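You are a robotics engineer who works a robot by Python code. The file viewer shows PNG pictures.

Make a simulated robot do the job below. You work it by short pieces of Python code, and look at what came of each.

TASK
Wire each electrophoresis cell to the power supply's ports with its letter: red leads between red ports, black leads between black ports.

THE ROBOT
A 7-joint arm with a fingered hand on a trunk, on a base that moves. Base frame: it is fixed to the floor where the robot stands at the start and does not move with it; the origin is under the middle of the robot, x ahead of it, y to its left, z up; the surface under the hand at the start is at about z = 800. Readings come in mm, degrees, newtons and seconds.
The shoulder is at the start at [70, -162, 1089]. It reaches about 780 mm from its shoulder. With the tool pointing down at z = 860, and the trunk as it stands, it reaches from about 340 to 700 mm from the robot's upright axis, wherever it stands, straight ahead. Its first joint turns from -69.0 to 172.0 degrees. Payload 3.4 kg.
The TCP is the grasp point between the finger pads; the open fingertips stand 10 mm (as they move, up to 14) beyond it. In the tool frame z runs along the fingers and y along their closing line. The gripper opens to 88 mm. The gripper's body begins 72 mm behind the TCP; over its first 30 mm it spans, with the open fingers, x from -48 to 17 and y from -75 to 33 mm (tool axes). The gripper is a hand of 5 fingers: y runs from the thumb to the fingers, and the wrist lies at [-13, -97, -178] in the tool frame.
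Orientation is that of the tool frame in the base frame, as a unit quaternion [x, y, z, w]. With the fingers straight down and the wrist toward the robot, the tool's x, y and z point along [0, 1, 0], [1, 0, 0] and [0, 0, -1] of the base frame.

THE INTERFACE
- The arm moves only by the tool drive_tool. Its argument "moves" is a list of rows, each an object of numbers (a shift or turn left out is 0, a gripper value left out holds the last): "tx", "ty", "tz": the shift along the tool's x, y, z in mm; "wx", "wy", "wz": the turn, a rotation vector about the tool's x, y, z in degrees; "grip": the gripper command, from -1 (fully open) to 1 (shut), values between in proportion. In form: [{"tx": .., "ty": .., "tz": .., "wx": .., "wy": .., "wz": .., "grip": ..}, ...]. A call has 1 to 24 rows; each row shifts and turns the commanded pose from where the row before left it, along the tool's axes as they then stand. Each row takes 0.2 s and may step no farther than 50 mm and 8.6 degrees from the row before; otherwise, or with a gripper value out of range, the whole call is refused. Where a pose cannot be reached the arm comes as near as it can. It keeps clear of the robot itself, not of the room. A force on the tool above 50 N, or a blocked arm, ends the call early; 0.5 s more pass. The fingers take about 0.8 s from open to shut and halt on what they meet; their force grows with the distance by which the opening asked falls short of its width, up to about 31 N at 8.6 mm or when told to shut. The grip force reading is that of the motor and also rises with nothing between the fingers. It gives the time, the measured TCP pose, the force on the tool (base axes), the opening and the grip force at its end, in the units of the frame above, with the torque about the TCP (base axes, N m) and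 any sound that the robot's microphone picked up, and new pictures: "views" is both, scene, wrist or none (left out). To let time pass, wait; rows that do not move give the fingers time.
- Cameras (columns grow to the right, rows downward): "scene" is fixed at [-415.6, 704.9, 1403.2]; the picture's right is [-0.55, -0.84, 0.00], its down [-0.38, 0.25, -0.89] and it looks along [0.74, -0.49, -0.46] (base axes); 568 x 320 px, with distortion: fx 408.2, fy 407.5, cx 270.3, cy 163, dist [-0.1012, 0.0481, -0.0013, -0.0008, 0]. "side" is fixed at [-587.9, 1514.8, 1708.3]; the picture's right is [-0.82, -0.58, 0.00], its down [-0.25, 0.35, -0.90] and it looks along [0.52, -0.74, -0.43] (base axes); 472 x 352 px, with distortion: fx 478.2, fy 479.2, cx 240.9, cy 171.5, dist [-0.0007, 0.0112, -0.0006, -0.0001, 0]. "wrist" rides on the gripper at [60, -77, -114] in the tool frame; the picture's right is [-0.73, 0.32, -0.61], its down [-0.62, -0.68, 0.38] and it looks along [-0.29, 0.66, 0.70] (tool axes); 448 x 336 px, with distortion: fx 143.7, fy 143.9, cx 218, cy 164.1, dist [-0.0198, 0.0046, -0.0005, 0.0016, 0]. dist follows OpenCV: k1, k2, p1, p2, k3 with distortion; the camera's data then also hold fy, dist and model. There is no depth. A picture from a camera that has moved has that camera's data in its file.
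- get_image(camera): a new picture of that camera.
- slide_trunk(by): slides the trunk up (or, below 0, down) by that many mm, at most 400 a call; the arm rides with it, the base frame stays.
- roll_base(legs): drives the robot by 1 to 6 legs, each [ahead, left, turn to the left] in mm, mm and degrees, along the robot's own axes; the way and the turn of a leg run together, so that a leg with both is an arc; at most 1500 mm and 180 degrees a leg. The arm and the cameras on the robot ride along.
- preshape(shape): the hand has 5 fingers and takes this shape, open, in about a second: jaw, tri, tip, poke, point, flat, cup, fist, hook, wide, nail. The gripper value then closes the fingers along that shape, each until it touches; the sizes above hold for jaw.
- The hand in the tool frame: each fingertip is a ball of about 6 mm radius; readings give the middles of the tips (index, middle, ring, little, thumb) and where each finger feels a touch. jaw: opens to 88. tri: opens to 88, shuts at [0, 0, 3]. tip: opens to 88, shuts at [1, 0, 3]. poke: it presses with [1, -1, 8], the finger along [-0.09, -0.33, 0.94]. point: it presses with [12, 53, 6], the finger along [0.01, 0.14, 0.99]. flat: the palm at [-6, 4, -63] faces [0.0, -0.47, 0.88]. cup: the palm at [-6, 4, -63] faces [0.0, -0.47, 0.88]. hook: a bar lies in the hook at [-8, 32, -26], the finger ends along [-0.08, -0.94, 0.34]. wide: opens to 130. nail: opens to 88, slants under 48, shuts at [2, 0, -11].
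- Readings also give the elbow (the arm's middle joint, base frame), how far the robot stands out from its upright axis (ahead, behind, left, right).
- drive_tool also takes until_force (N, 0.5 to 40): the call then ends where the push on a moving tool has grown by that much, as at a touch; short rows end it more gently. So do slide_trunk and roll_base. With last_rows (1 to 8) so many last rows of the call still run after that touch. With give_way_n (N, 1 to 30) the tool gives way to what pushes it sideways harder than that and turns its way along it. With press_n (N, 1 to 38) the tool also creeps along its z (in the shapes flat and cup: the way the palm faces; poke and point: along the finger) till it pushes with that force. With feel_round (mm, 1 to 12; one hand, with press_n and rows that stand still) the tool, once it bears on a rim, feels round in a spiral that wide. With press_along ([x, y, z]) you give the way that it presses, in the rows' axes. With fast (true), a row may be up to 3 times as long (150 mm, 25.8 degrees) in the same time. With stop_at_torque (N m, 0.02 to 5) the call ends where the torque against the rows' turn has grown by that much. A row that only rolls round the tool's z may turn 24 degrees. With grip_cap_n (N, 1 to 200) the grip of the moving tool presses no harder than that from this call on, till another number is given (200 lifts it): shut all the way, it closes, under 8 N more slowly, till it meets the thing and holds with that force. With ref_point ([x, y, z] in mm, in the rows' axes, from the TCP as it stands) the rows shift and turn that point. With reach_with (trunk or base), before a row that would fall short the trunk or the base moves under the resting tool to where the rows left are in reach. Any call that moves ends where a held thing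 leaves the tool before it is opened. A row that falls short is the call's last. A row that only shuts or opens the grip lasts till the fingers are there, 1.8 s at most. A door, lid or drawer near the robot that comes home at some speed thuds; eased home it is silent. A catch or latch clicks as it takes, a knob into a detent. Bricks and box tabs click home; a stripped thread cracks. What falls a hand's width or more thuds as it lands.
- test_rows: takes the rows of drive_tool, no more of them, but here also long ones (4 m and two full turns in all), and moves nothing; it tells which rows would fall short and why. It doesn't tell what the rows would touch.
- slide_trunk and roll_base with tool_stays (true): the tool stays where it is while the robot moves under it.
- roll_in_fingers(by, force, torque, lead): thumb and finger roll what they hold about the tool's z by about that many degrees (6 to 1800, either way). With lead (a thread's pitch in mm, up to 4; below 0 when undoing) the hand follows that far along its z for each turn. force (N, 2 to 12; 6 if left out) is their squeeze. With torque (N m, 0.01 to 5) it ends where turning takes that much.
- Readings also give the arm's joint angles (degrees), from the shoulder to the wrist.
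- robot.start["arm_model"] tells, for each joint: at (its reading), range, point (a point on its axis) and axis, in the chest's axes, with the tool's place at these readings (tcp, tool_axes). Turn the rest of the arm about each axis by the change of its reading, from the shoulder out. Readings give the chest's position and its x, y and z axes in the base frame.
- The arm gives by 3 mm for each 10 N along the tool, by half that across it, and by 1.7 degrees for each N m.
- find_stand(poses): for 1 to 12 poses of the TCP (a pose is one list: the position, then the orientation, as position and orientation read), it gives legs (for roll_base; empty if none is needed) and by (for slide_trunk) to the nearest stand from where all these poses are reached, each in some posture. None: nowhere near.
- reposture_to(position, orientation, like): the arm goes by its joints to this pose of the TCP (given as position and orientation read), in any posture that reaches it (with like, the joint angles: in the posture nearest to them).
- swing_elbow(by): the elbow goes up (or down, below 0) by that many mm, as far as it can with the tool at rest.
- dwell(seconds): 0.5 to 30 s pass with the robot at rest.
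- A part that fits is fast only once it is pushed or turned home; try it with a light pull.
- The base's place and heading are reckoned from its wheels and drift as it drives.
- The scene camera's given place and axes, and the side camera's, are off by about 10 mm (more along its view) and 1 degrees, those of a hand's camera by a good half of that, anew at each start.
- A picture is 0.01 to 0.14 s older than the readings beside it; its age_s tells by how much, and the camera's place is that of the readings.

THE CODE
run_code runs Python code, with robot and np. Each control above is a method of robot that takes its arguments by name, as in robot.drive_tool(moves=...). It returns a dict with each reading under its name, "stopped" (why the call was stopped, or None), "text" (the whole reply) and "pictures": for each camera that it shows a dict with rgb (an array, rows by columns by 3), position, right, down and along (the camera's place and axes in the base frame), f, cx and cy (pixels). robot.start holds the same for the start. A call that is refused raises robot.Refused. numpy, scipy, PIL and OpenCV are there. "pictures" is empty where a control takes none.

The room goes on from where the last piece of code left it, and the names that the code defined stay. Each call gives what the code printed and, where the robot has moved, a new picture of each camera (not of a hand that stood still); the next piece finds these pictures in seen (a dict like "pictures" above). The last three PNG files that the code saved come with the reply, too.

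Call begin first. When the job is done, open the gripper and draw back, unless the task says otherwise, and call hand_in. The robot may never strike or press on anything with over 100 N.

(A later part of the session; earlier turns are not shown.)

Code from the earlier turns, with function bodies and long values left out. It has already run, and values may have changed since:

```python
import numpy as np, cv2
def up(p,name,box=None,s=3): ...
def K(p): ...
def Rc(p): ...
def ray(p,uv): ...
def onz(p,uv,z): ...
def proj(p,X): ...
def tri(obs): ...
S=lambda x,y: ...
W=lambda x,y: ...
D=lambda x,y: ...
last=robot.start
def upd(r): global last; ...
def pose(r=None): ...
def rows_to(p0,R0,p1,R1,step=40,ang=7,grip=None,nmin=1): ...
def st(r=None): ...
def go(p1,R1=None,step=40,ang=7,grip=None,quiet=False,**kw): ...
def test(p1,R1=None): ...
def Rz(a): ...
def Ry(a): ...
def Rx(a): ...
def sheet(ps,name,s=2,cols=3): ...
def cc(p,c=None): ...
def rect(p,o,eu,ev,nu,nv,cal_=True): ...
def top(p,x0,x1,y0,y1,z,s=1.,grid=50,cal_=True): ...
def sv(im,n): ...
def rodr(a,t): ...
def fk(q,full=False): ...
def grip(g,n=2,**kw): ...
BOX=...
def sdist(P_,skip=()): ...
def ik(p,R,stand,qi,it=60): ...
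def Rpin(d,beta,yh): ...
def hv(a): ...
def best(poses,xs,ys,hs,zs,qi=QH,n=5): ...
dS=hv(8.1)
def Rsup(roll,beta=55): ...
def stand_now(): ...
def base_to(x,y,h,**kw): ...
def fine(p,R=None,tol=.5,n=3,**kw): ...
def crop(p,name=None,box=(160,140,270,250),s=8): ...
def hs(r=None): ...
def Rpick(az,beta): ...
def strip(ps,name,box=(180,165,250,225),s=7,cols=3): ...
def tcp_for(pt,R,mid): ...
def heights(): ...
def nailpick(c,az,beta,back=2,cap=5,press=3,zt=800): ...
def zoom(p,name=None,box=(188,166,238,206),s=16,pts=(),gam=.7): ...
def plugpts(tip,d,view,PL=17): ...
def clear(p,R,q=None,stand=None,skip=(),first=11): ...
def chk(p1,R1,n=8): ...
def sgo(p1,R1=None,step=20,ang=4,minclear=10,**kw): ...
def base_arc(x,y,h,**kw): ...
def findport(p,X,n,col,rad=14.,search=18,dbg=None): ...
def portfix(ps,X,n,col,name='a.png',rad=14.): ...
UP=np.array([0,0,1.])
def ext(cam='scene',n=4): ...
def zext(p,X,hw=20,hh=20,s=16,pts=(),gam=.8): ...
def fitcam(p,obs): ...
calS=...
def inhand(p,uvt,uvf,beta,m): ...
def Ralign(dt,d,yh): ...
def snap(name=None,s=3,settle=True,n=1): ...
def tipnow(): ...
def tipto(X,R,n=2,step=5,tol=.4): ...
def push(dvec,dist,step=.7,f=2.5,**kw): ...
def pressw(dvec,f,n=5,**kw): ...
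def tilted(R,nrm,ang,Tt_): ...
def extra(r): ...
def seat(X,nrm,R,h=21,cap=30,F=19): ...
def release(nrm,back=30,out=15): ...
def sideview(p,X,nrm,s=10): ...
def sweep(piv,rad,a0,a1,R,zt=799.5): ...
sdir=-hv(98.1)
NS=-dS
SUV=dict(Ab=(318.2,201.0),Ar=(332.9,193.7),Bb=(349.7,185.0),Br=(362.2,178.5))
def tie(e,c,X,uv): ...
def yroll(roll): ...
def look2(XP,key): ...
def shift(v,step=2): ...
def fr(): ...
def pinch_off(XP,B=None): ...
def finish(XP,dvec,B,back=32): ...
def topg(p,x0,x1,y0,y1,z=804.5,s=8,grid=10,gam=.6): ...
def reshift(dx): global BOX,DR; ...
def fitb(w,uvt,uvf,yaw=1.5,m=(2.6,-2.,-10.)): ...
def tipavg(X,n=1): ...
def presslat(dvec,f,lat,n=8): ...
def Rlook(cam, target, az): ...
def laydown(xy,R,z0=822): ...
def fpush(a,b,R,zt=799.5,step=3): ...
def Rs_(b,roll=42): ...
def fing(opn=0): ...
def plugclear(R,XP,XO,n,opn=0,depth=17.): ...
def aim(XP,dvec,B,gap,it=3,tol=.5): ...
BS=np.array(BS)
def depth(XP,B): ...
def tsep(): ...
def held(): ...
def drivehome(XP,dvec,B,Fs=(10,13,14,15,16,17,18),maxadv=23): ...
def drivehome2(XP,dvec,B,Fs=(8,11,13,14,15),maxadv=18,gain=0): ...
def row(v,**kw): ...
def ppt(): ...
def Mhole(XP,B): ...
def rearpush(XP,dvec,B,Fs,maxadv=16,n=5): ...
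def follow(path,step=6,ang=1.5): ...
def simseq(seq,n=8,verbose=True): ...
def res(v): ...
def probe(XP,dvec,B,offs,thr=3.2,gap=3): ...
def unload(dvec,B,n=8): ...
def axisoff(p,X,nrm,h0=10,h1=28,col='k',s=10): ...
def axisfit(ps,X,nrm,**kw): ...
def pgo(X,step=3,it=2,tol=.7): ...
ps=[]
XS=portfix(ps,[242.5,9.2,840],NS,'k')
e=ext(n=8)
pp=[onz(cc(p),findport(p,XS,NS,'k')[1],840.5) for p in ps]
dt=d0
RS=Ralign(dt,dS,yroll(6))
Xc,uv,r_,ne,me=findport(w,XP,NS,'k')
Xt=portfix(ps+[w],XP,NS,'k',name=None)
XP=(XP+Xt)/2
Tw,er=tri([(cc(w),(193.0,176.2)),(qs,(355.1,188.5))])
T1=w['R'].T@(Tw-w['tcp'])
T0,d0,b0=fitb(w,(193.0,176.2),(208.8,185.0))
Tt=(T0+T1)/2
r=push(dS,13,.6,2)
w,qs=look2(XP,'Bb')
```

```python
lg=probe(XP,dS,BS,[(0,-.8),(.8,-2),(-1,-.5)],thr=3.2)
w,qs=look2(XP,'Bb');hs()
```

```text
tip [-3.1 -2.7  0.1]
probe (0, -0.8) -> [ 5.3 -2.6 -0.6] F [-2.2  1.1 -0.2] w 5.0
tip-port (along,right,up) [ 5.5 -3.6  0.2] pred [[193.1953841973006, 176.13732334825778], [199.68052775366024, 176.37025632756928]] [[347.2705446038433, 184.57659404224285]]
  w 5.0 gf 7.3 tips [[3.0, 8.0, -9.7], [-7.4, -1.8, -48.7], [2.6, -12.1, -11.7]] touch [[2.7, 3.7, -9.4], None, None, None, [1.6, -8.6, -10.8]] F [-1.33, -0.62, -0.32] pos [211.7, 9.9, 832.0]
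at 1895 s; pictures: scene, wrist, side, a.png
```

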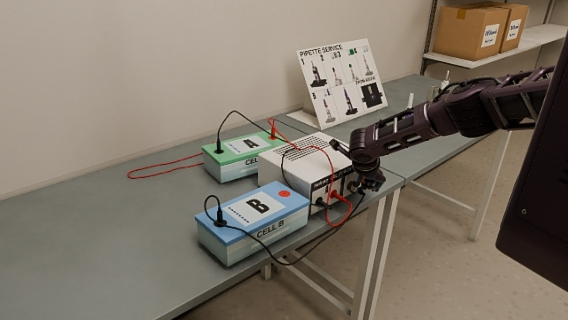

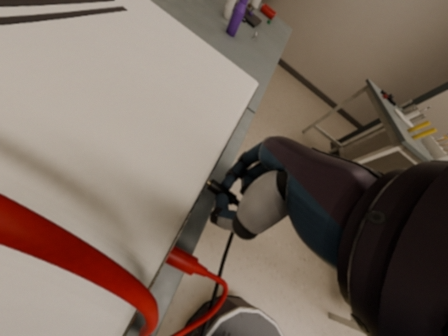

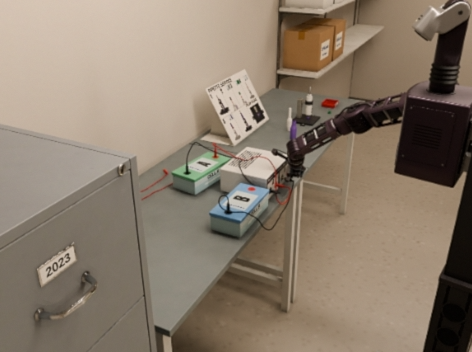

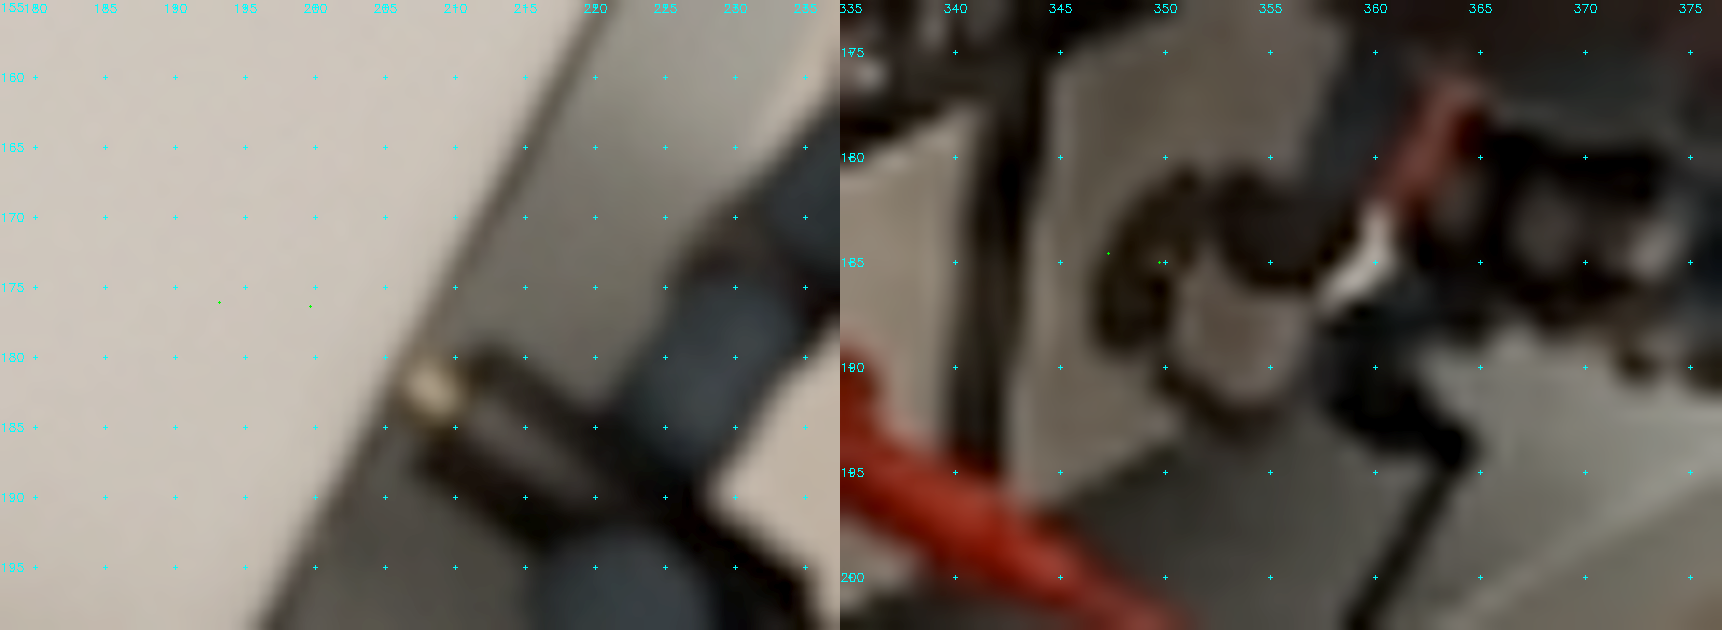

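```python
shift(sdir*1.8,1);upd(robot.dwell(seconds=.5));print(depth(XP,BS),BS@np.array(last['mean force']))
for f in (3,6,8,10):
    r=pressw(dS,f,5);Fv=BS@np.array(r['mean force']);print(f,(BS@(tipnow()-XP)).round(1),Fv.round(1),r['width'],r['gripper_force'],r['touch'][0],r['touch'][4],extra(r))
    lat=Fv*[0,1,1]
    if np.linalg.norm(lat)>.9: shift(BS.T@(lat*min(.5,1/np.linalg.norm(lat))))
    if not held() or r['width']<4: break
w,qs=look2(XP,'Bb');hs()
```

```text
[ 5.4 -0.6 -0.1] [-0.3  0.3 -0.2]
3 [ 6.1 -1.  -0.1] [-2.1  0.1 -0.1] 5.0 7.3 [2.1, 2.4, -9.4] [3.0, -7.8, -10.1] []
6 [ 9.1 -0.8 -0.1] [-2.9 -0.6  0.2] 4.9 15.9 [1.7, 2.2, -8.5] [2.9, -7.3, -10.5] []
8 [12.1 -0.1  0.2] [-3.  -1.1  0.4] 5.2 15.8 [2.1, 3.0, -8.5] [2.3, -8.1, -10.0] []
10 [14.4 -1.2 -0.7] [-6.4 -0.8  0.1] 5.2 15.7 [2.7, 2.5, -8.7] [2.4, -8.4, -8.7] []
tip-port (along,right,up) [13.5 -2.   0.3] pred [[193.19032416021489, 176.136560635385], [205.8319777770993, 182.00116454512627]] [[345.35848619252874, 183.14840422046902]]
  w 5.2 gf 16.2 tips [[2.8, 7.0, -9.8], [-7.4, -1.8, -48.7], [2.3, -12.2, -11.9]] touch [[2.2, 3.1, -8.0], None, None, None, [2.8, -7.7, -9.7]] F [-8.15, -0.15, 0.73] pos [221.0, 8.1, 832.1]
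at 1904 s; pictures: scene, wrist, side, a.png
```

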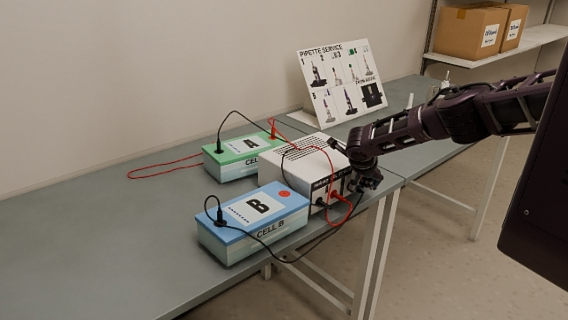

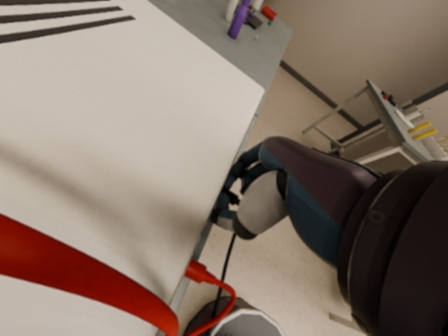

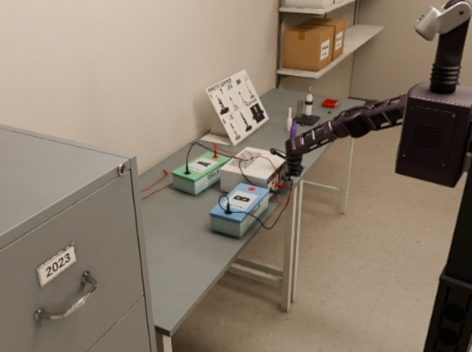

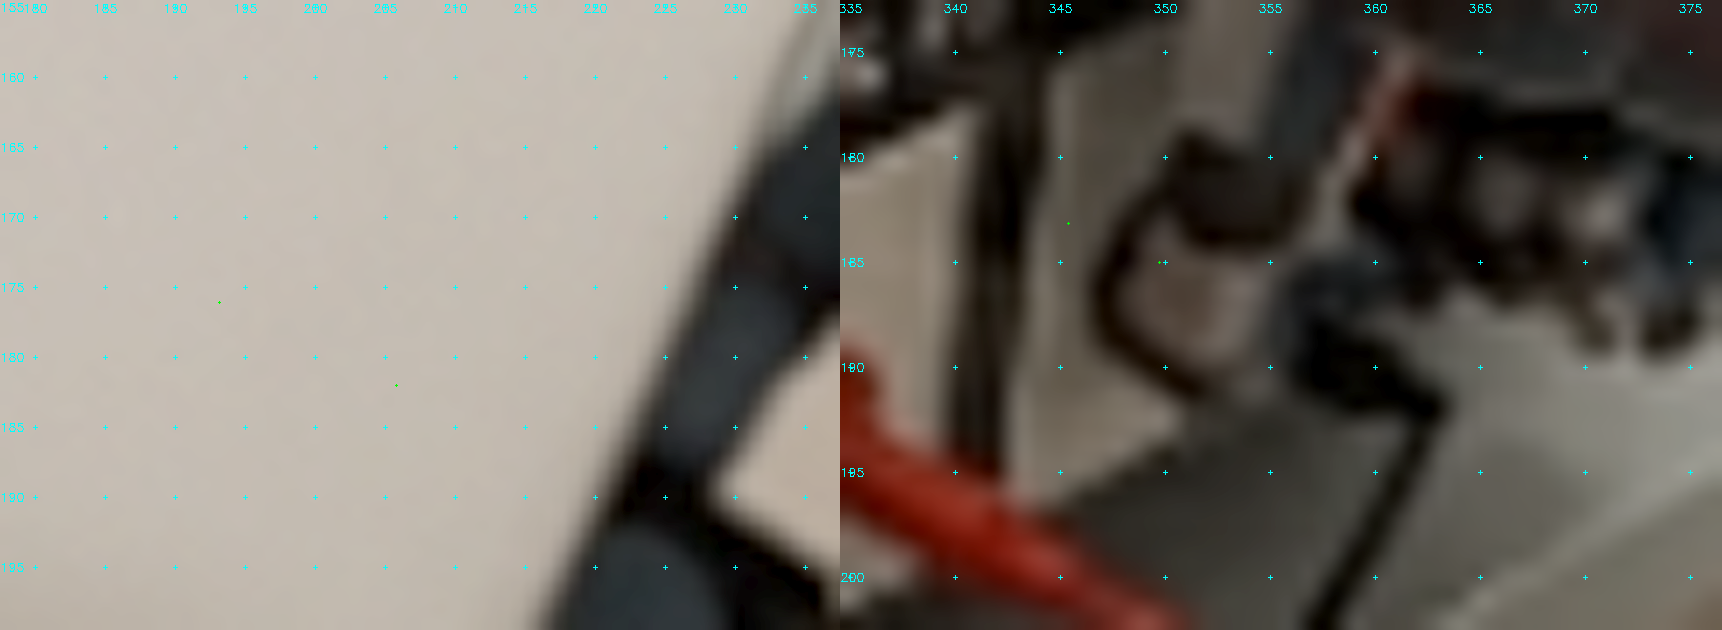

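```python
unload(dS,BS,6);grip(0.5,4);hs()
shift(UP*22,4);shift(-dS*45,6);pv=[snap(n=3)]
R=pose()[1];p0=pose()[0]
for v in (-dS*15+sdir*35,-dS*15+sdir*70-UP*10):
    sgo(p0+v,R,step=8);pv.append(snap(n=3))
XA=axisfit(pv,XP,NS,h0=10,h1=28);print(XA,BS@(XA-XP))
sv(np.hstack([sideview(p,XA,NS,8) for p in pv]),'a.png')
```

```text
unloaded [-0.4 -0.1  1. ] [-21.5  -0.8   4. ]
  w 22.0 gf 0.1 tips [[1.6, 17.4, -10.0], [-7.5, -4.2, -39.9], [1.9, -17.8, -11.2]] touch None F [0.06, -0.07, 0.38] pos [219.0, 8.9, 833.5] 
at [163.6 -35.  855.7] J [  71.   37. -114.   66.   51.  -61.  139.] clear ((75.4, 'ps', 17), 18, np.float64(0.0)) w 21.7 gf 0.1
at [171.4 -66.2 844.6] J [  69.   37. -113.   57.   53.  -55.  132.] clear ((71.5, 'ps', 17), 22, np.float64(0.0)) w 21.7 gf 0.0
  eu [-0.1  0.9 -0.4] off -4.4 w 3.7
  eu [-0.1  1.  -0.2] off 1.6 w 11.3
  eu [-0.1  1.   0. ] off 4.2 w 3.8
  axis shift [-0.6  4.3 19.3] res [ 0.7 -1.3  0.6  0. ]
[240.6  18.1 859.5] [-0.  -4.3 19.3]
at 1918 s; pictures: scene, wrist, side, a.png
```

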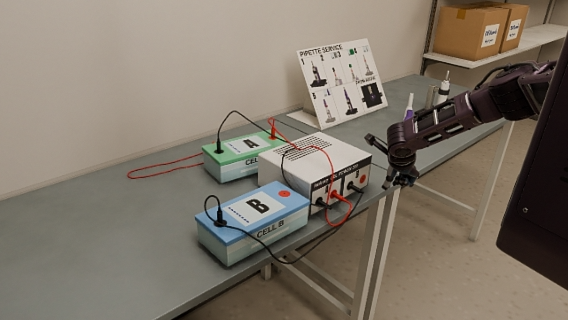

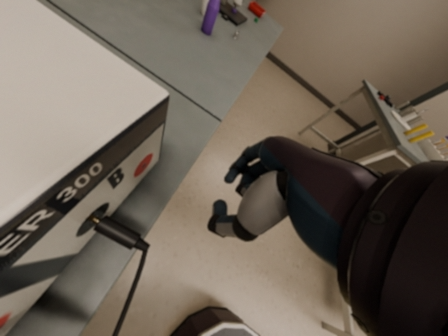

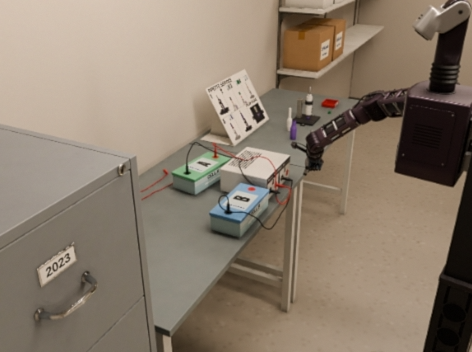

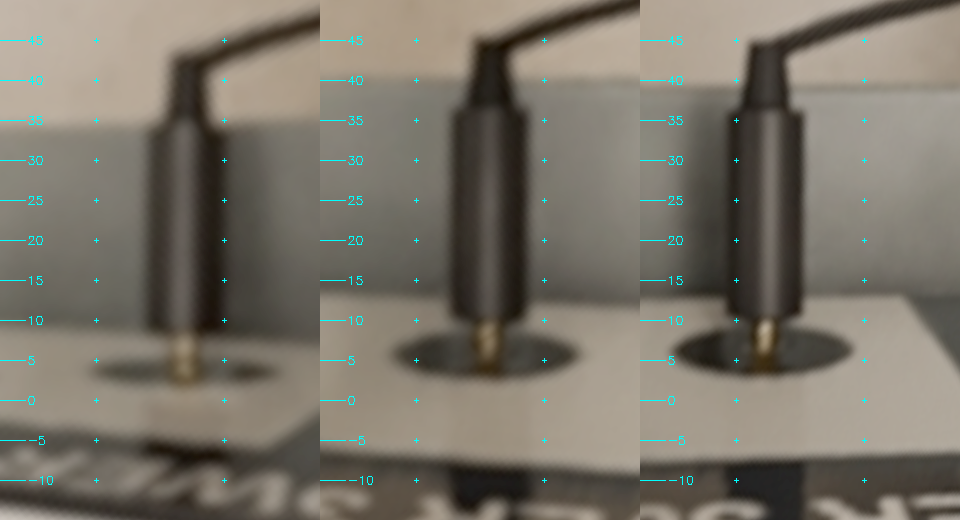

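```python
def axisoff(p,X,nrm,h0=12,h1=28,col='k',s=10):
    nrm=np.array(nrm,float);v=X-cc(p)['position'];eu=np.cross(v,nrm);eu/=np.linalg.norm(eu)
    im=rect(p,X-eu*14+nrm*h1,eu/s,-nrm/s,28*s+1,int((h1-h0)*s)).astype(float)
    f=(-im.mean(2) if col=='k' else im[...,0]-im[...,1]).mean(0);g=np.gradient(cv2.GaussianBlur(f[None],(0,0),4)[0])
    sc,a,wd=max((g[a]-g[a+wd],a,wd) for wd in range(int(9.5*s),int(12.5*s)) for a in range(len(g)-wd));return eu,(a+wd/2)/s-14,wd/s
XA=axisfit(pv,XP,NS);print(XA,BS@(XA-XP))
sv(np.hstack([sideview(p,XP,NS,8) for p in pv]),'a.png')
e=ext(n=6);qs=tie(e,calS,XP,SUV['Bb']);sv(zext(qs,XP-dS*20,21,15,24,pts=proj(qs,[XP+NS*k for k in (0,15,30,45)])),'b.png')
```

```text
eu [-0.1  0.9 -0.4] off -0.7 w 11.2
  eu [-0.1  1.  -0.2] off 1.6 w 11.3
  eu [-0.1  1.   0. ] off 0.5 w 11.2
  axis shift [-0.1  1.   2.5] res [ 0.6 -1.1  0.5  0. ]
[241.   14.7 842.6] [-0.  -1.   2.5]
at 1918 s; pictures: a.png, b.png
```

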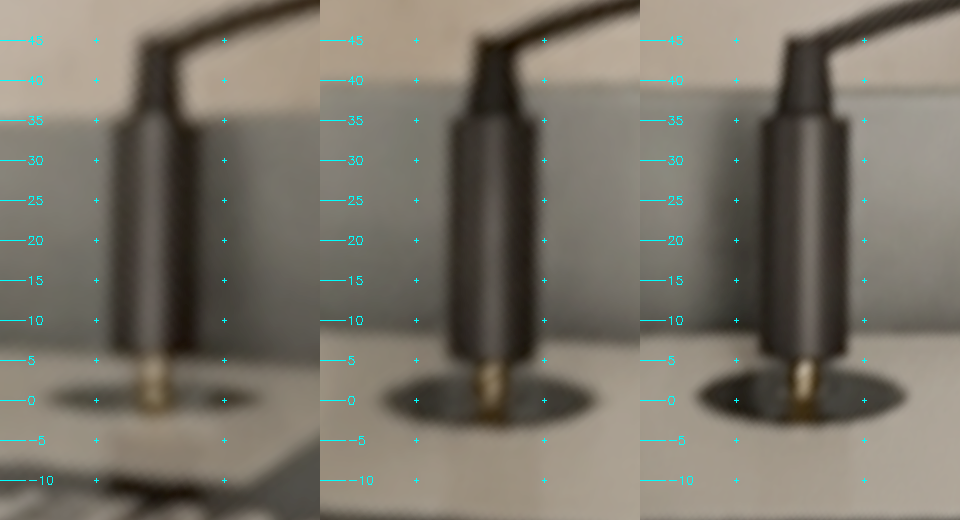

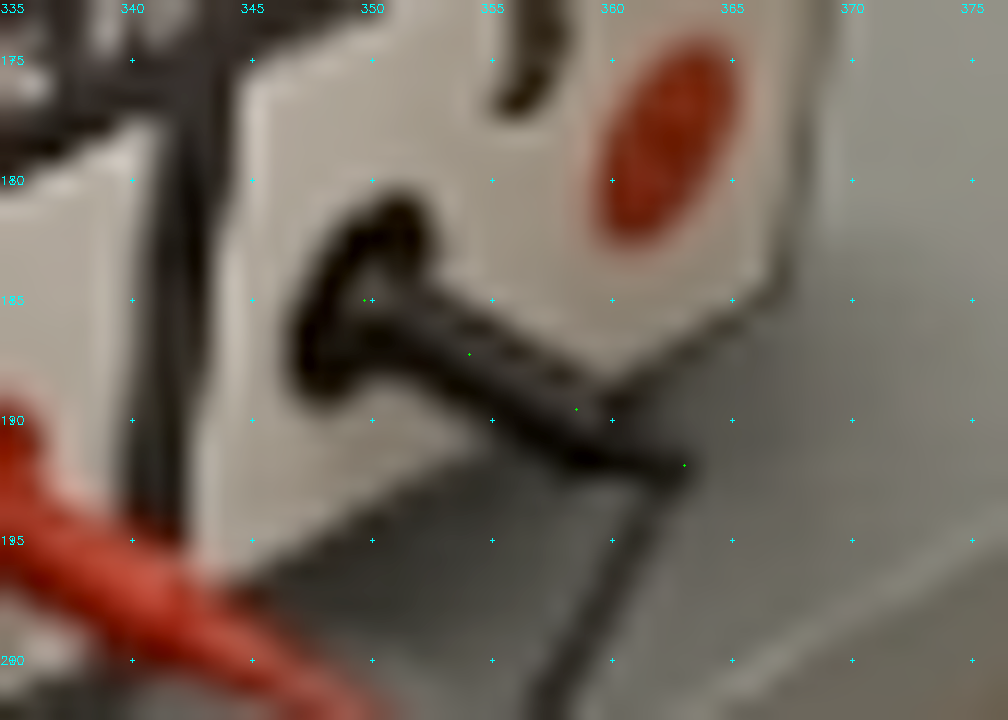

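```python
XP=XP+BS.T@np.array([0,-.7,1.0])
grip(1,6,grip_cap_n=6)
pgo(XP+NS*68+UP*10,8,0);pgo(XP+NS*59,3);print(BS@(ppt()-XP),last['mean force'])
r=push(dS,14,.7,3);upd(robot.dwell(seconds=.5));print(r['stopped'],BS@(ppt()-XP),last['mean force'])
ok=rearpush(XP,dS,BS,(4,7,10,12,13,14),maxadv=12);print(ok)
w=snap(n=2);zoom(w,'a.png',box=(180,150,260,215),s=12,pts=proj(cc(w),[XP+NS*k for k in (20,25,30,35,40,45)]+[ppt()]))
```

```text
[-59.3   0.7  -0.5] [-0.27, -0.05, 0.32]
stopped in row 17: the force on the tool changed by as much as was asked; the commanded pose now lies on the row's line, as far along as the tool got [-49.5  -1.4   0.8] [-2.58, 0.03, 0.19]
4 pt [-49.9  -0.6   0.3] F [-3.2 -0.2 -0.3] M [ 0. -0. -0.] touch None [3.8, 1.9, -11.2] []
7 pt [-48.8   0.4   1.3] F [-5.3 -0.3 -0.4] M [-0.  0. -0.] touch [4.8, 1.5, -10.2] [3.8, 1.9, -11.2] []
10 pt [-47.5  -0.7   0.9] F [-8.1 -0.5  0.4] M [-0.  0. -0.] touch [4.1, 3.2, -11.3] [3.8, 1.9, -11.2] []
12 pt [-45.6   0.1   1.7] F [-8.9 -0.6  0. ] M [-0.  0.  0.] touch [4.8, 1.7, -12.0] [3.8, 1.9, -11.2] ['heard: snap']
True
at 1938 s; pictures: scene, wrist, side, a.png
```

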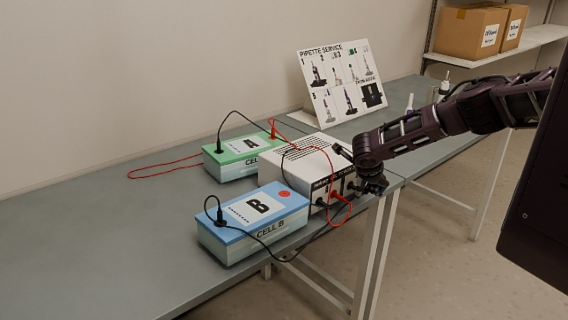

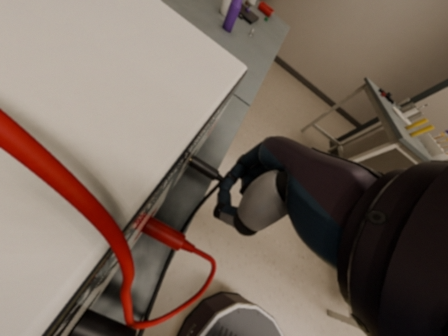

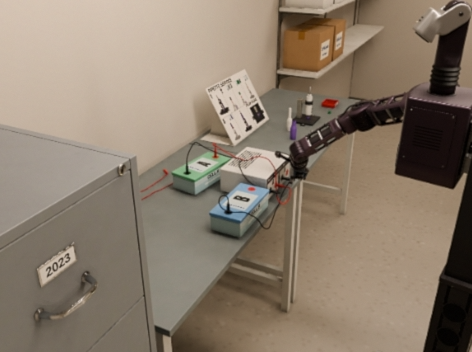

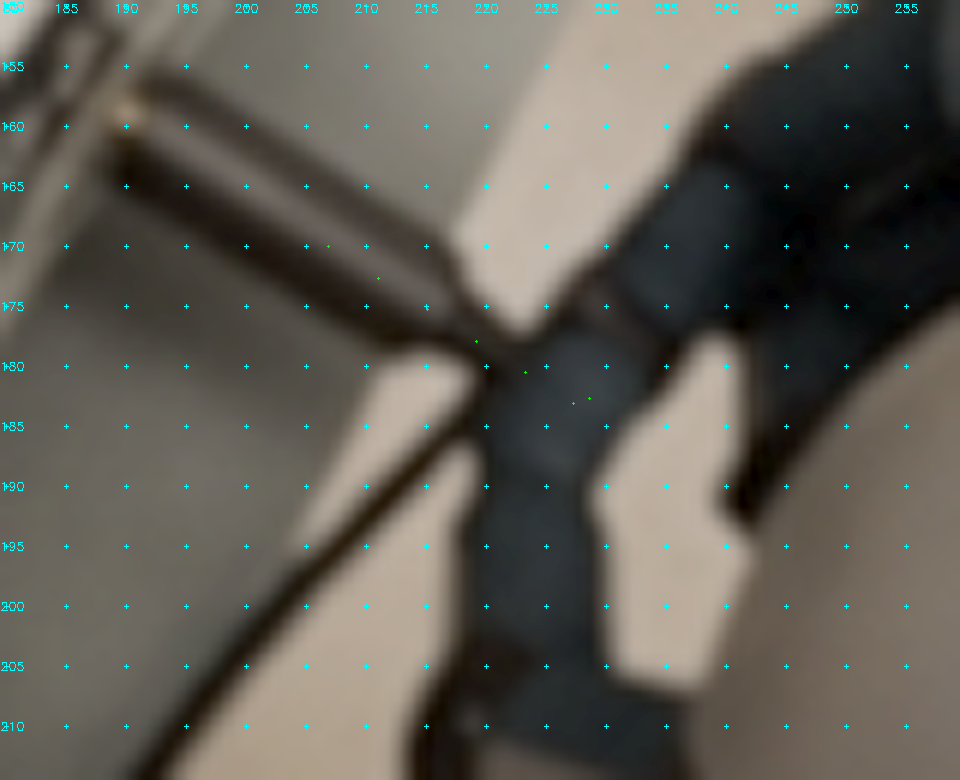

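```python
for f in (13,14):
    r=pressw(dS,f,5);print(BS@(ppt()-XP),BS@np.array(r['mean force']),extra(r))
shift(NS*14,3);shift(NS*12+UP*15+sdir*15,5);w=snap(n=3)
shift(sdir*45,8);wb=snap(n=3);sv(np.hstack([sideview(w,XP,NS),sideview(wb,XP,NS)]),'a.png')
XSBb=XP.copy();XBr_=portfix([w,wb],XP+sdir*54.4,NS,'r',name='b.png');print(BS@(XBr_-XP))
```

```text
[-43.   -0.2   2.4] [-9.6 -0.8  0.2] []
[-42.9  -0.2   2.4] [-13.4  -0.8  -0. ] []
  on plane [248.9 -40.2 841.9] r 14.0 n 90 res 0.28
  on plane [248.6 -38.8 840.9] r 13.9 n 90 res 0.26
  triangulated [247.  -35.5 847.8] [0.1 0.1]
[-1.2 50.3  6.6]
at 1945 s; pictures: scene, wrist, side, a.png, b.png
```

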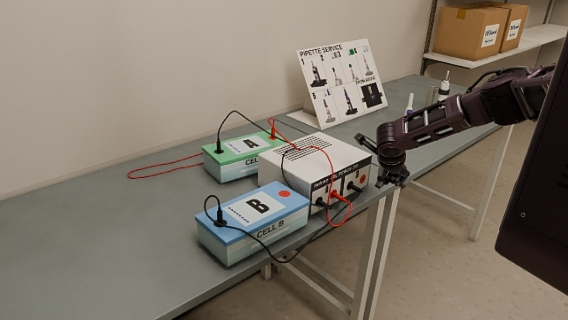

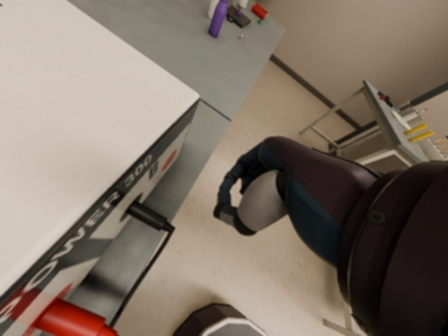

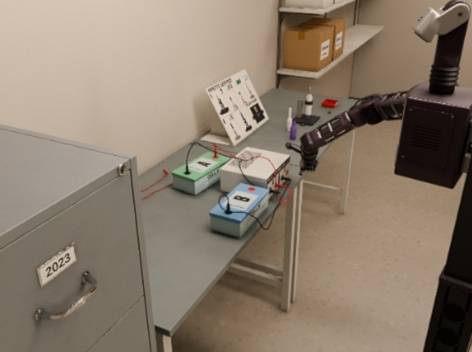

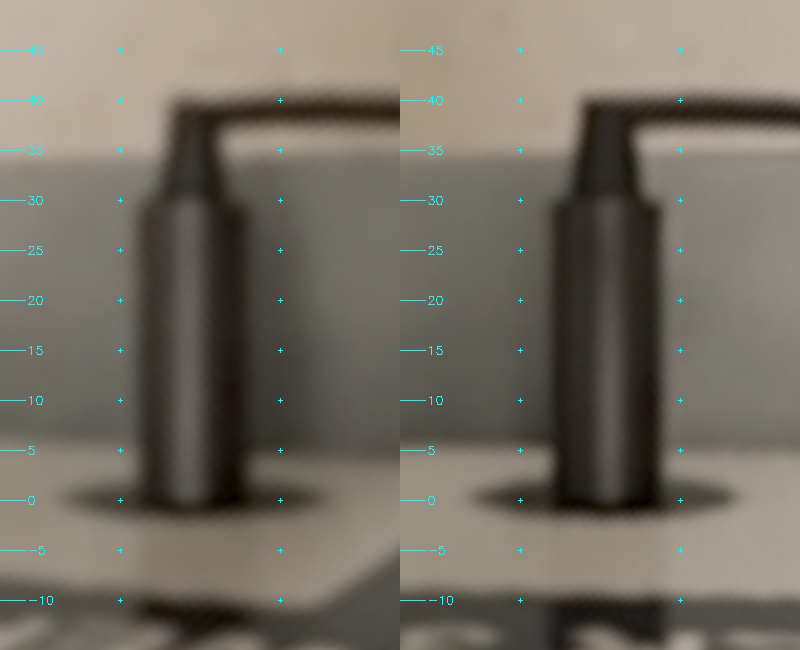

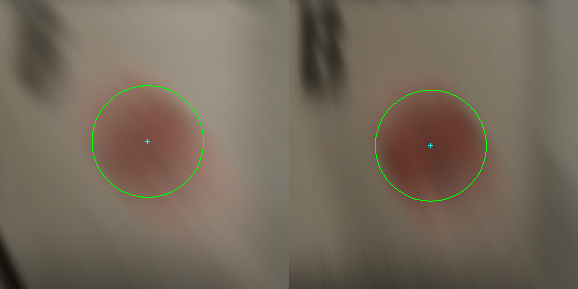

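```python
grip(0.5,3)
sgo((150,-30,1000),Rpick(20,85),step=15)
upd(robot.slide_trunk(by=60));s0=stand_now();print(s0,pose()[0])
simseq([((220,100,1100),Rpick(70,90),s0),((620,-60,1100),Rpick(70,90),(-20,120,0,s0[3])),((660,120,1080),Rpick(130,90),(-20,120,0,s0[3])),((660,120,1080),Rpick(130,90),(15,80,20,s0[3])),((690,160,1000),Rpick(150,90),(15,80,20,1250)),((700,170,850),Rpick(150,90),(15,80,20,1170)),((700,170,795),Rpick(150,90),(15,80,20,1150))])
print(BOX)
```

```text
at [ 150.9  -27.8 1000.3] J [  94.   46. -121.   91.   56.  -78.  128.] clear ((83.7, 'ps', 17), 5, np.float64(0.0)) w 20.9 gf 0.0
(-399.4, 282.1, 0.4, 1354.1) [ 151.7  -29.5 1059.2]
[ 220.  100. 1100.] [-399.4  282.1    0.4 1354.1] err 0.0 margin 8 dq 7 [  99.   35. -120.   85.   59.  -57.   87.] (249.1, 'ps', 14)
[ 620.  -60. 1100.] [ -20.   120.     0.  1354.1] err 0.0 margin 24 dq 1 [  95.   32. -115.   77.   60.  -57.   81.] (177.7, 'card', 14)
[ 660.  120. 1080.] [ -20.   120.     0.  1354.1] err 0.0 margin 28 dq 19 [ 81.   7. -95.  36.  99. -44. -16.] (137.9, 'wall', 14)
[ 660.  120. 1080.] [  15.    80.    20.  1354.1] err 0.0 margin 36 dq 9 [  87.   43. -105.   78.   76.  -38.   25.] (137.9, 'wall', 14)
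[ 690.  160. 1000.] [  15.   80.   20. 1250.] err 0.0 margin 34 dq 6 [ 83.  32. -93.  53. 104. -47. -25.] (94.9, 'wall', 14)
[700. 170. 850.] [  15.   80.   20. 1170.] err 0.0 margin 33 dq 3 [ 75.  22. -89.  35. 109. -44. -39.] (75.6, 'cellA', 17)
[700. 170. 795.] [  15.   80.   20. 1150.] err 0.0 margin 19 dq 3 [ 71.  16. -84.  21. 111. -45. -50.] (21.4, 'cellA', 17)
{'table': ((np.float64(500.0), np.float64(145.0)), (315, 1200), 8, 700, 799.5), 'cellA': ((np.float64(523.6), np.float64(159.8)), (60, 120), 6.1, 800, 877), 'cellB': ((np.float64(239.0), np.float64(312.0)), (60, 120), 8.1, 800, 877), 'ps': ((np.float64(334.0), np.float64(64.0)), (99, 119), 8.1, 800, 906), 'wall': ((np.float64(925.0), np.float64(155.0)), (110, 1500), 8, 0, 2500), 'cab': ((np.float64(380.0), np.float64(1165.0)), (330, 240), 8, 0, 1330), 'card': ((np.float64(765.0), np.float64(-395.0)), (100, 190), 8, 800, 1070), 'pip': ((np.float64(430.0), np.float64(-625.0)), (150, 130), 8, 800, 980)}
at 1951 s; pictures: scene, wrist, side
```

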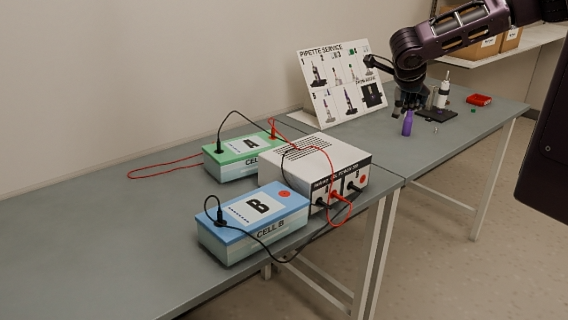

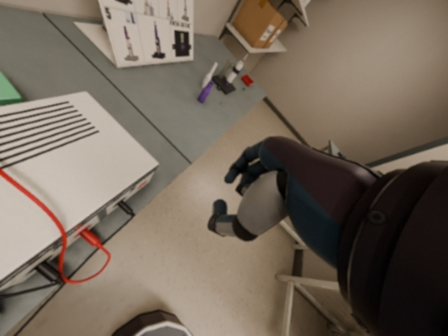

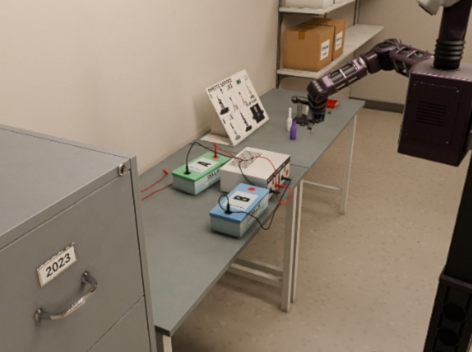

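```python
sgo((220,130,1110),Rpick(70,90),step=20,ang=5)
base_arc(-20,120,0)
sgo((660,120,1080),Rpick(130,90),step=20,ang=5)
base_arc(15,80,20,tool_stays=True)
sgo((690,160,1040),Rpick(150,90),step=15,ang=5)
upd(robot.slide_trunk(by=-110));print(stand_now(),pose()[0],last['elbow'])
w=snap(n=3);sv(topg(w,580,800,60,340,s=4,grid=20),'a.png')
```

```text
at [ 217.9  131.  1111.2] J [  99.   31. -118.   86.   59.  -61.   89.] clear ((250.1, 'ps', 14), 7, np.float64(0.0)) w 20.9 gf 0.0
base [-22.4, 118.6, -0.5] None tcp [596.3, -37.3, 1109.4] w 20.9
at [ 658.8  120.  1079.3] J [ 82.   6. -97.  36. 100. -42. -15.] clear ((137.9, 'wall', 14), 25, np.float64(0.0)) w 20.9 gf 0.1
base [17.4, 79.4, 20.2] None tcp [661.4, 120.4, 1079.5] w 20.9
at [ 689.7  160.3 1041. ] J [ 78.  29. -97.  50. 108. -39. -29.] clear ((94.9, 'wall', 14), 35, np.float64(0.0)) w 20.9 gf 0.0
(17.4, 79.4, 20.2, 1244.8) [687.8 160.2 931.2] [443.0, -68.7, 1182.3]
at 1967 s; pictures: scene, wrist, side, a.png
```

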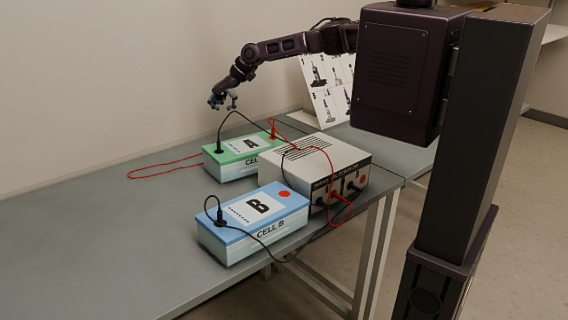

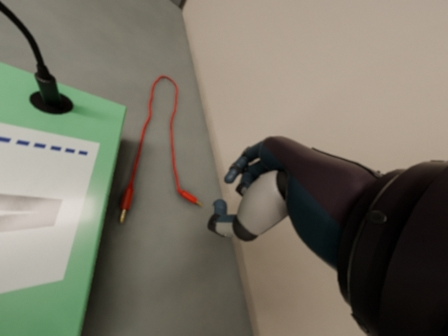

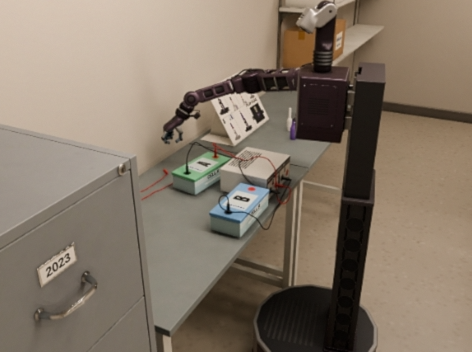

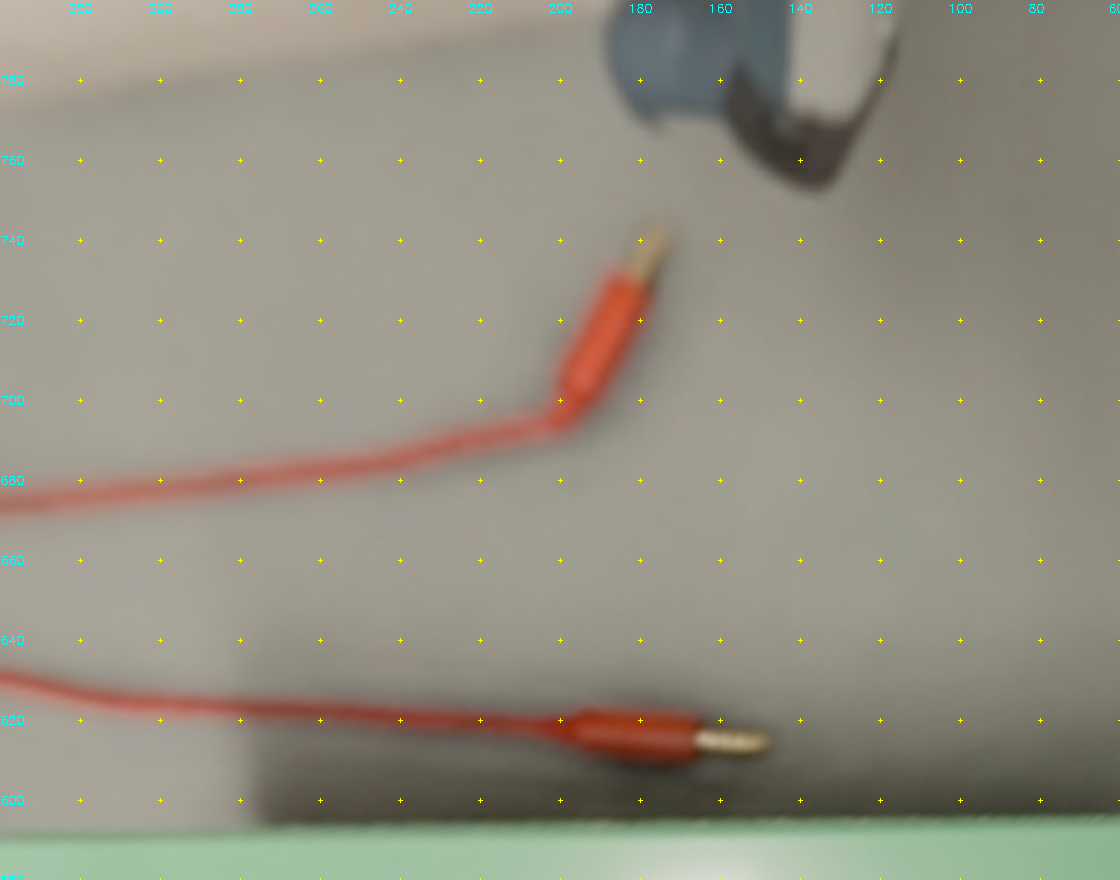

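```python
sgo((715,185,930),Rpick(152,90),step=10)
upd(robot.slide_trunk(by=-75));print(stand_now(),pose()[0],last['elbow'])
print(test((716,189,790),Rpick(152,90))[:200],chk(np.array([716,189,793.]),Rpick(152,90)))
w=snap(n=3);sv(topg(w,660,770,130,250),'a.png')
```

```text
NOT MOVED would fall short: row 1 (row 1: the arm is stretched; short by 5.0 mm and 0.0 degrees; the last pose is in reach with the trunk moved by -50.0 mm; with reach_with the robot looks for a place from which the rows are in reach)
fingertips at the last pose, as now bent (base frame): [[722.0, 201.0, 940. ((65.8, 'wall', 14), 10, np.float64(7.0))
Traceback (most recent call last):
  File "code232", line 2, in <module>
    sgo((715,185,930),Rpick(152,90),step=10)
    ~~~^^^^^^^^^^^^^^^^^^^^^^^^^^^^^^^^^^^^^
  File "code37", line 13, in sgo
    print('NOT MOVED',t[:300],c);raise RuntimeError('check')
                                 ^^^^^^^^^^^^^^^^^^^^^^^^^^^
RuntimeError: check
at 1967 s; pictures: scene, wrist, side
```

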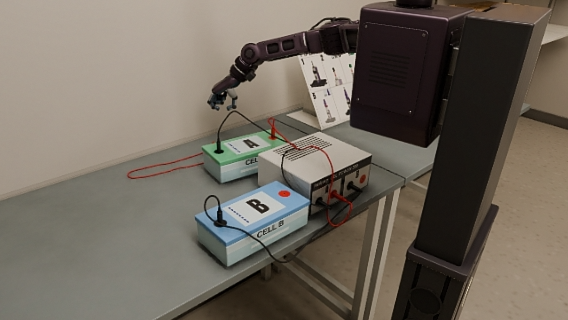

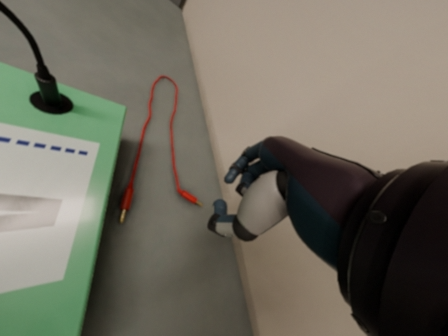

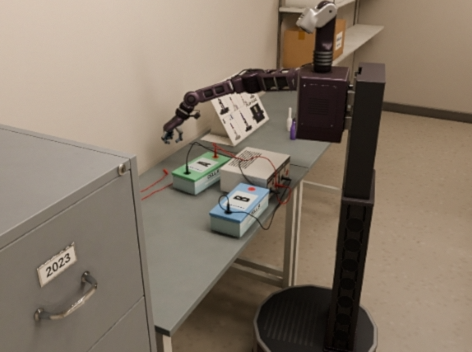

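```python
base_arc(22,110,31,tool_stays=True)
upd(robot.slide_trunk(by=-50,tool_stays=True));print(stand_now(),pose()[0],last['elbow'])
sgo((715,185,900),Rpick(152,90),step=10)
upd(robot.slide_trunk(by=-45));print(stand_now(),pose()[0],last['elbow'])
print(test((716,189,790),Rpick(152,90))[:200],chk(np.array([716,189,793.]),Rpick(152,90)))
w=snap(n=3);sv(topg(w,660,770,130,250),'a.png')
```

```text
base [20.1, 109.3, 31.2] None tcp [688.0, 161.4, 932.0] w 20.9
(20.1, 109.3, 31.1, 1200.9) [688.4 161.5 932.5] [457.4, -93.6, 1173.3]
at [715.  185.8 900.1] J [ 78.  45. -94.  54. 110. -42. -33.] clear ((65.8, 'wall', 14), 38, np.float64(0.0)) w 20.9 gf 0.1
(20.1, 109.3, 31.1, 1154.4) [714.  186.  854.5] [464.8, -44.3, 1105.8]
every row is in reach
fingertips at the last pose, as now bent (base frame): [[723.0, 205.0, 800.0], [722.0, 183.0, 830.0], [733.0, 174.0, 836.0], [740.0, 169.0, 842.0], [707.0, 175.0, 801.0]] ((27.9, 'cellA', 17), 35, np.float64(0.0))
at 1974 s; pictures: scene, wrist, side, a.png
```

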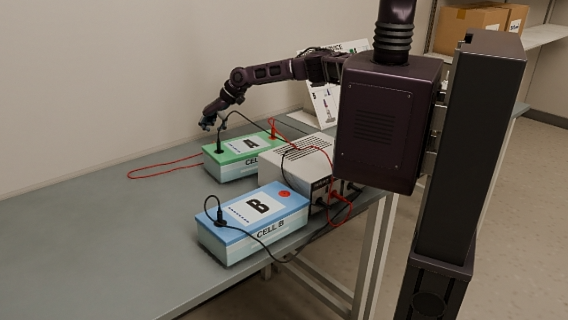

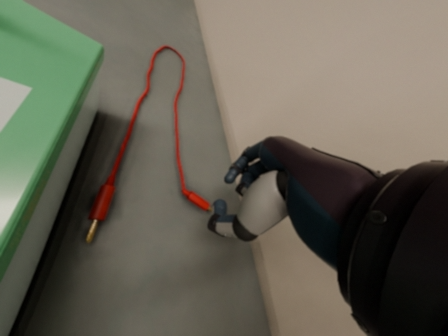

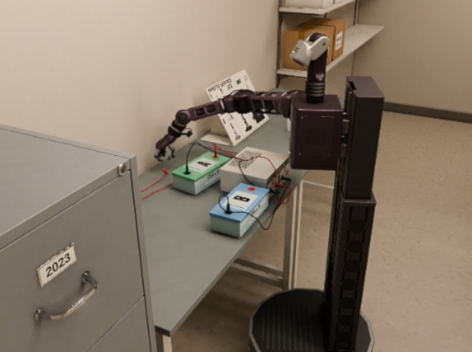

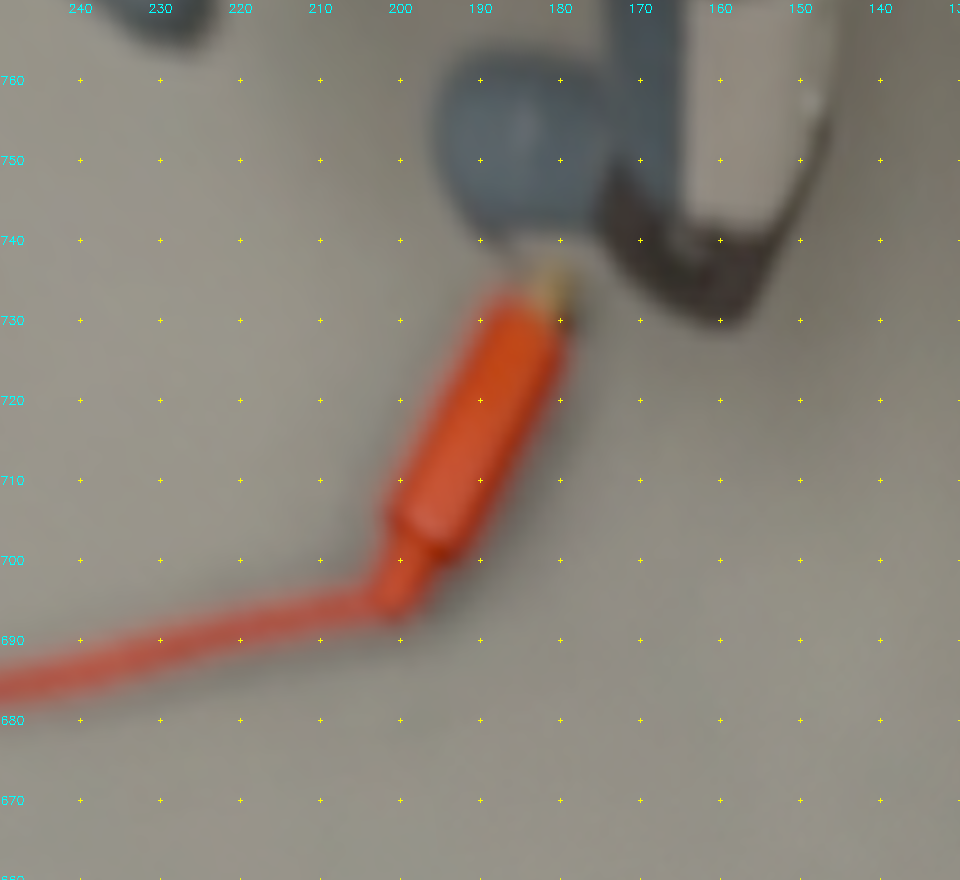

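```python
nailpick((715.7,190.2),153,90,back=-1,zt=799)
assert held()
shift([0,0,3],1);hs()
for c_ in (8,12,16): grip(1,3,grip_cap_n=c_);hs()
shift([0,0,20],4);hs();shift([0,0,40],6);hs()
w=snap(n=3);zoom(w,'a.png',box=(178,160,248,215),s=14)
```

```text
approach err [-2.1 -0.6  0.4]
pos [716.8 191.8 795.4] F [0.1 0.1 0.8] w 22.1 gf 0.1 J [ 69.  38. -88.  40. 114. -40. -46.] stop stopped in row 15: the force on the tool changed by as much as was asked; the commanded pose now lies on the row's line, as far along as the tool got
   err 9.0 mm 0.5 deg
  w 22.8 gf 0.0 tips [[1.3, 17.2, -11.4], [-7.2, -3.4, -39.4], [2.2, -17.8, -11.4]] touch [[4.7, 14.5, -4.9], None, None, None, [0.5, -17.1, -4.9]] F [0.23, -0.49, 2.7] pos [717.7, 192.0, 794.0] 
[805.5, 833.4, 840.7, 846.8, 805.3]
  w 7.6 gf 5.2 tips [[3.0, 7.6, -10.8], [-7.2, -2.1, -47.3], [2.3, -12.8, -11.7]] touch [[3.9, 6.4, -7.8], None, None, None, [2.0, -8.7, -11.9]] F [0.48, 0.66, 2.88] pos [717.4, 191.5, 795.4] 
[806.2, 842.7, 847.2, 852.5, 807.1]
  w 7.6 gf 4.6 tips [[3.0, 7.6, -10.8], [-7.5, -2.2, -47.0], [2.3, -12.8, -11.7]] touch [[4.4, 5.9, -7.8], None, None, None, [2.5, -7.8, -11.7]] F [0.02, 0.63, 2.92] pos [717.4, 191.5, 795.4] 
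  w 7.2 gf 4.9 tips [[3.0, 8.0, -10.5], [-7.5, -2.2, -47.0], [2.3, -12.8, -11.7]] touch [[3.4, 3.6, -10.3], None, None, None, [1.8, -6.9, -11.9]] F [-0.2, 0.0, -0.7] pos [716.6, 192.0, 797.6] 
  w 6.6 gf 8.6 tips [[2.7, 7.7, -11.7], [-7.1, -1.4, -48.9], [1.9, -11.7, -10.9]] touch [[2.5, 4.6, -10.9], None, None, None, [1.8, -7.5, -11.1]] F [-0.2, 0.11, -0.47] pos [716.8, 191.8, 797.6] 
  w 5.8 gf 11.9 tips [[2.7, 7.7, -11.7], [-7.1, -1.4, -48.9], [1.8, -12.0, -12.2]] touch [[3.1, 3.4, -10.9], None, None, None, [1.4, -8.3, -11.0]] F [0.04, -0.09, -0.16] pos [716.7, 191.9, 797.6] 
  w 5.8 gf 15.6 tips [[2.7, 7.7, -11.7], [-7.1, -1.4, -48.9], [1.8, -12.0, -12.2]] touch [[2.6, 4.1, -10.8], None, None, None, [2.1, -7.8, -10.7]] F [0.05, -0.2, -0.07] pos [716.7, 191.9, 797.6] 
  w 5.8 gf 16.2 tips [[2.7, 7.7, -11.7], [-7.1, -1.4, -48.9], [1.8, -12.0, -12.2]] touch [[3.2, 3.9, -10.8], None, None, None, [2.0, -7.5, -12.2]] F [0.6, 0.9, 1.0] pos [716.2, 190.5, 817.9] 
  w 5.8 gf 16.0 tips [[2.7, 7.7, -11.7], [-7.1, -1.4, -48.9], [1.8, -12.0, -12.2]] touch [[2.8, 4.3, -11.4], None, None, None, [1.8, -7.6, -12.5]] F [0.3, 0.1, -0.7] pos [717.1, 191.7, 857.5]
at 1990 s; pictures: scene, wrist, side, a.png
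```

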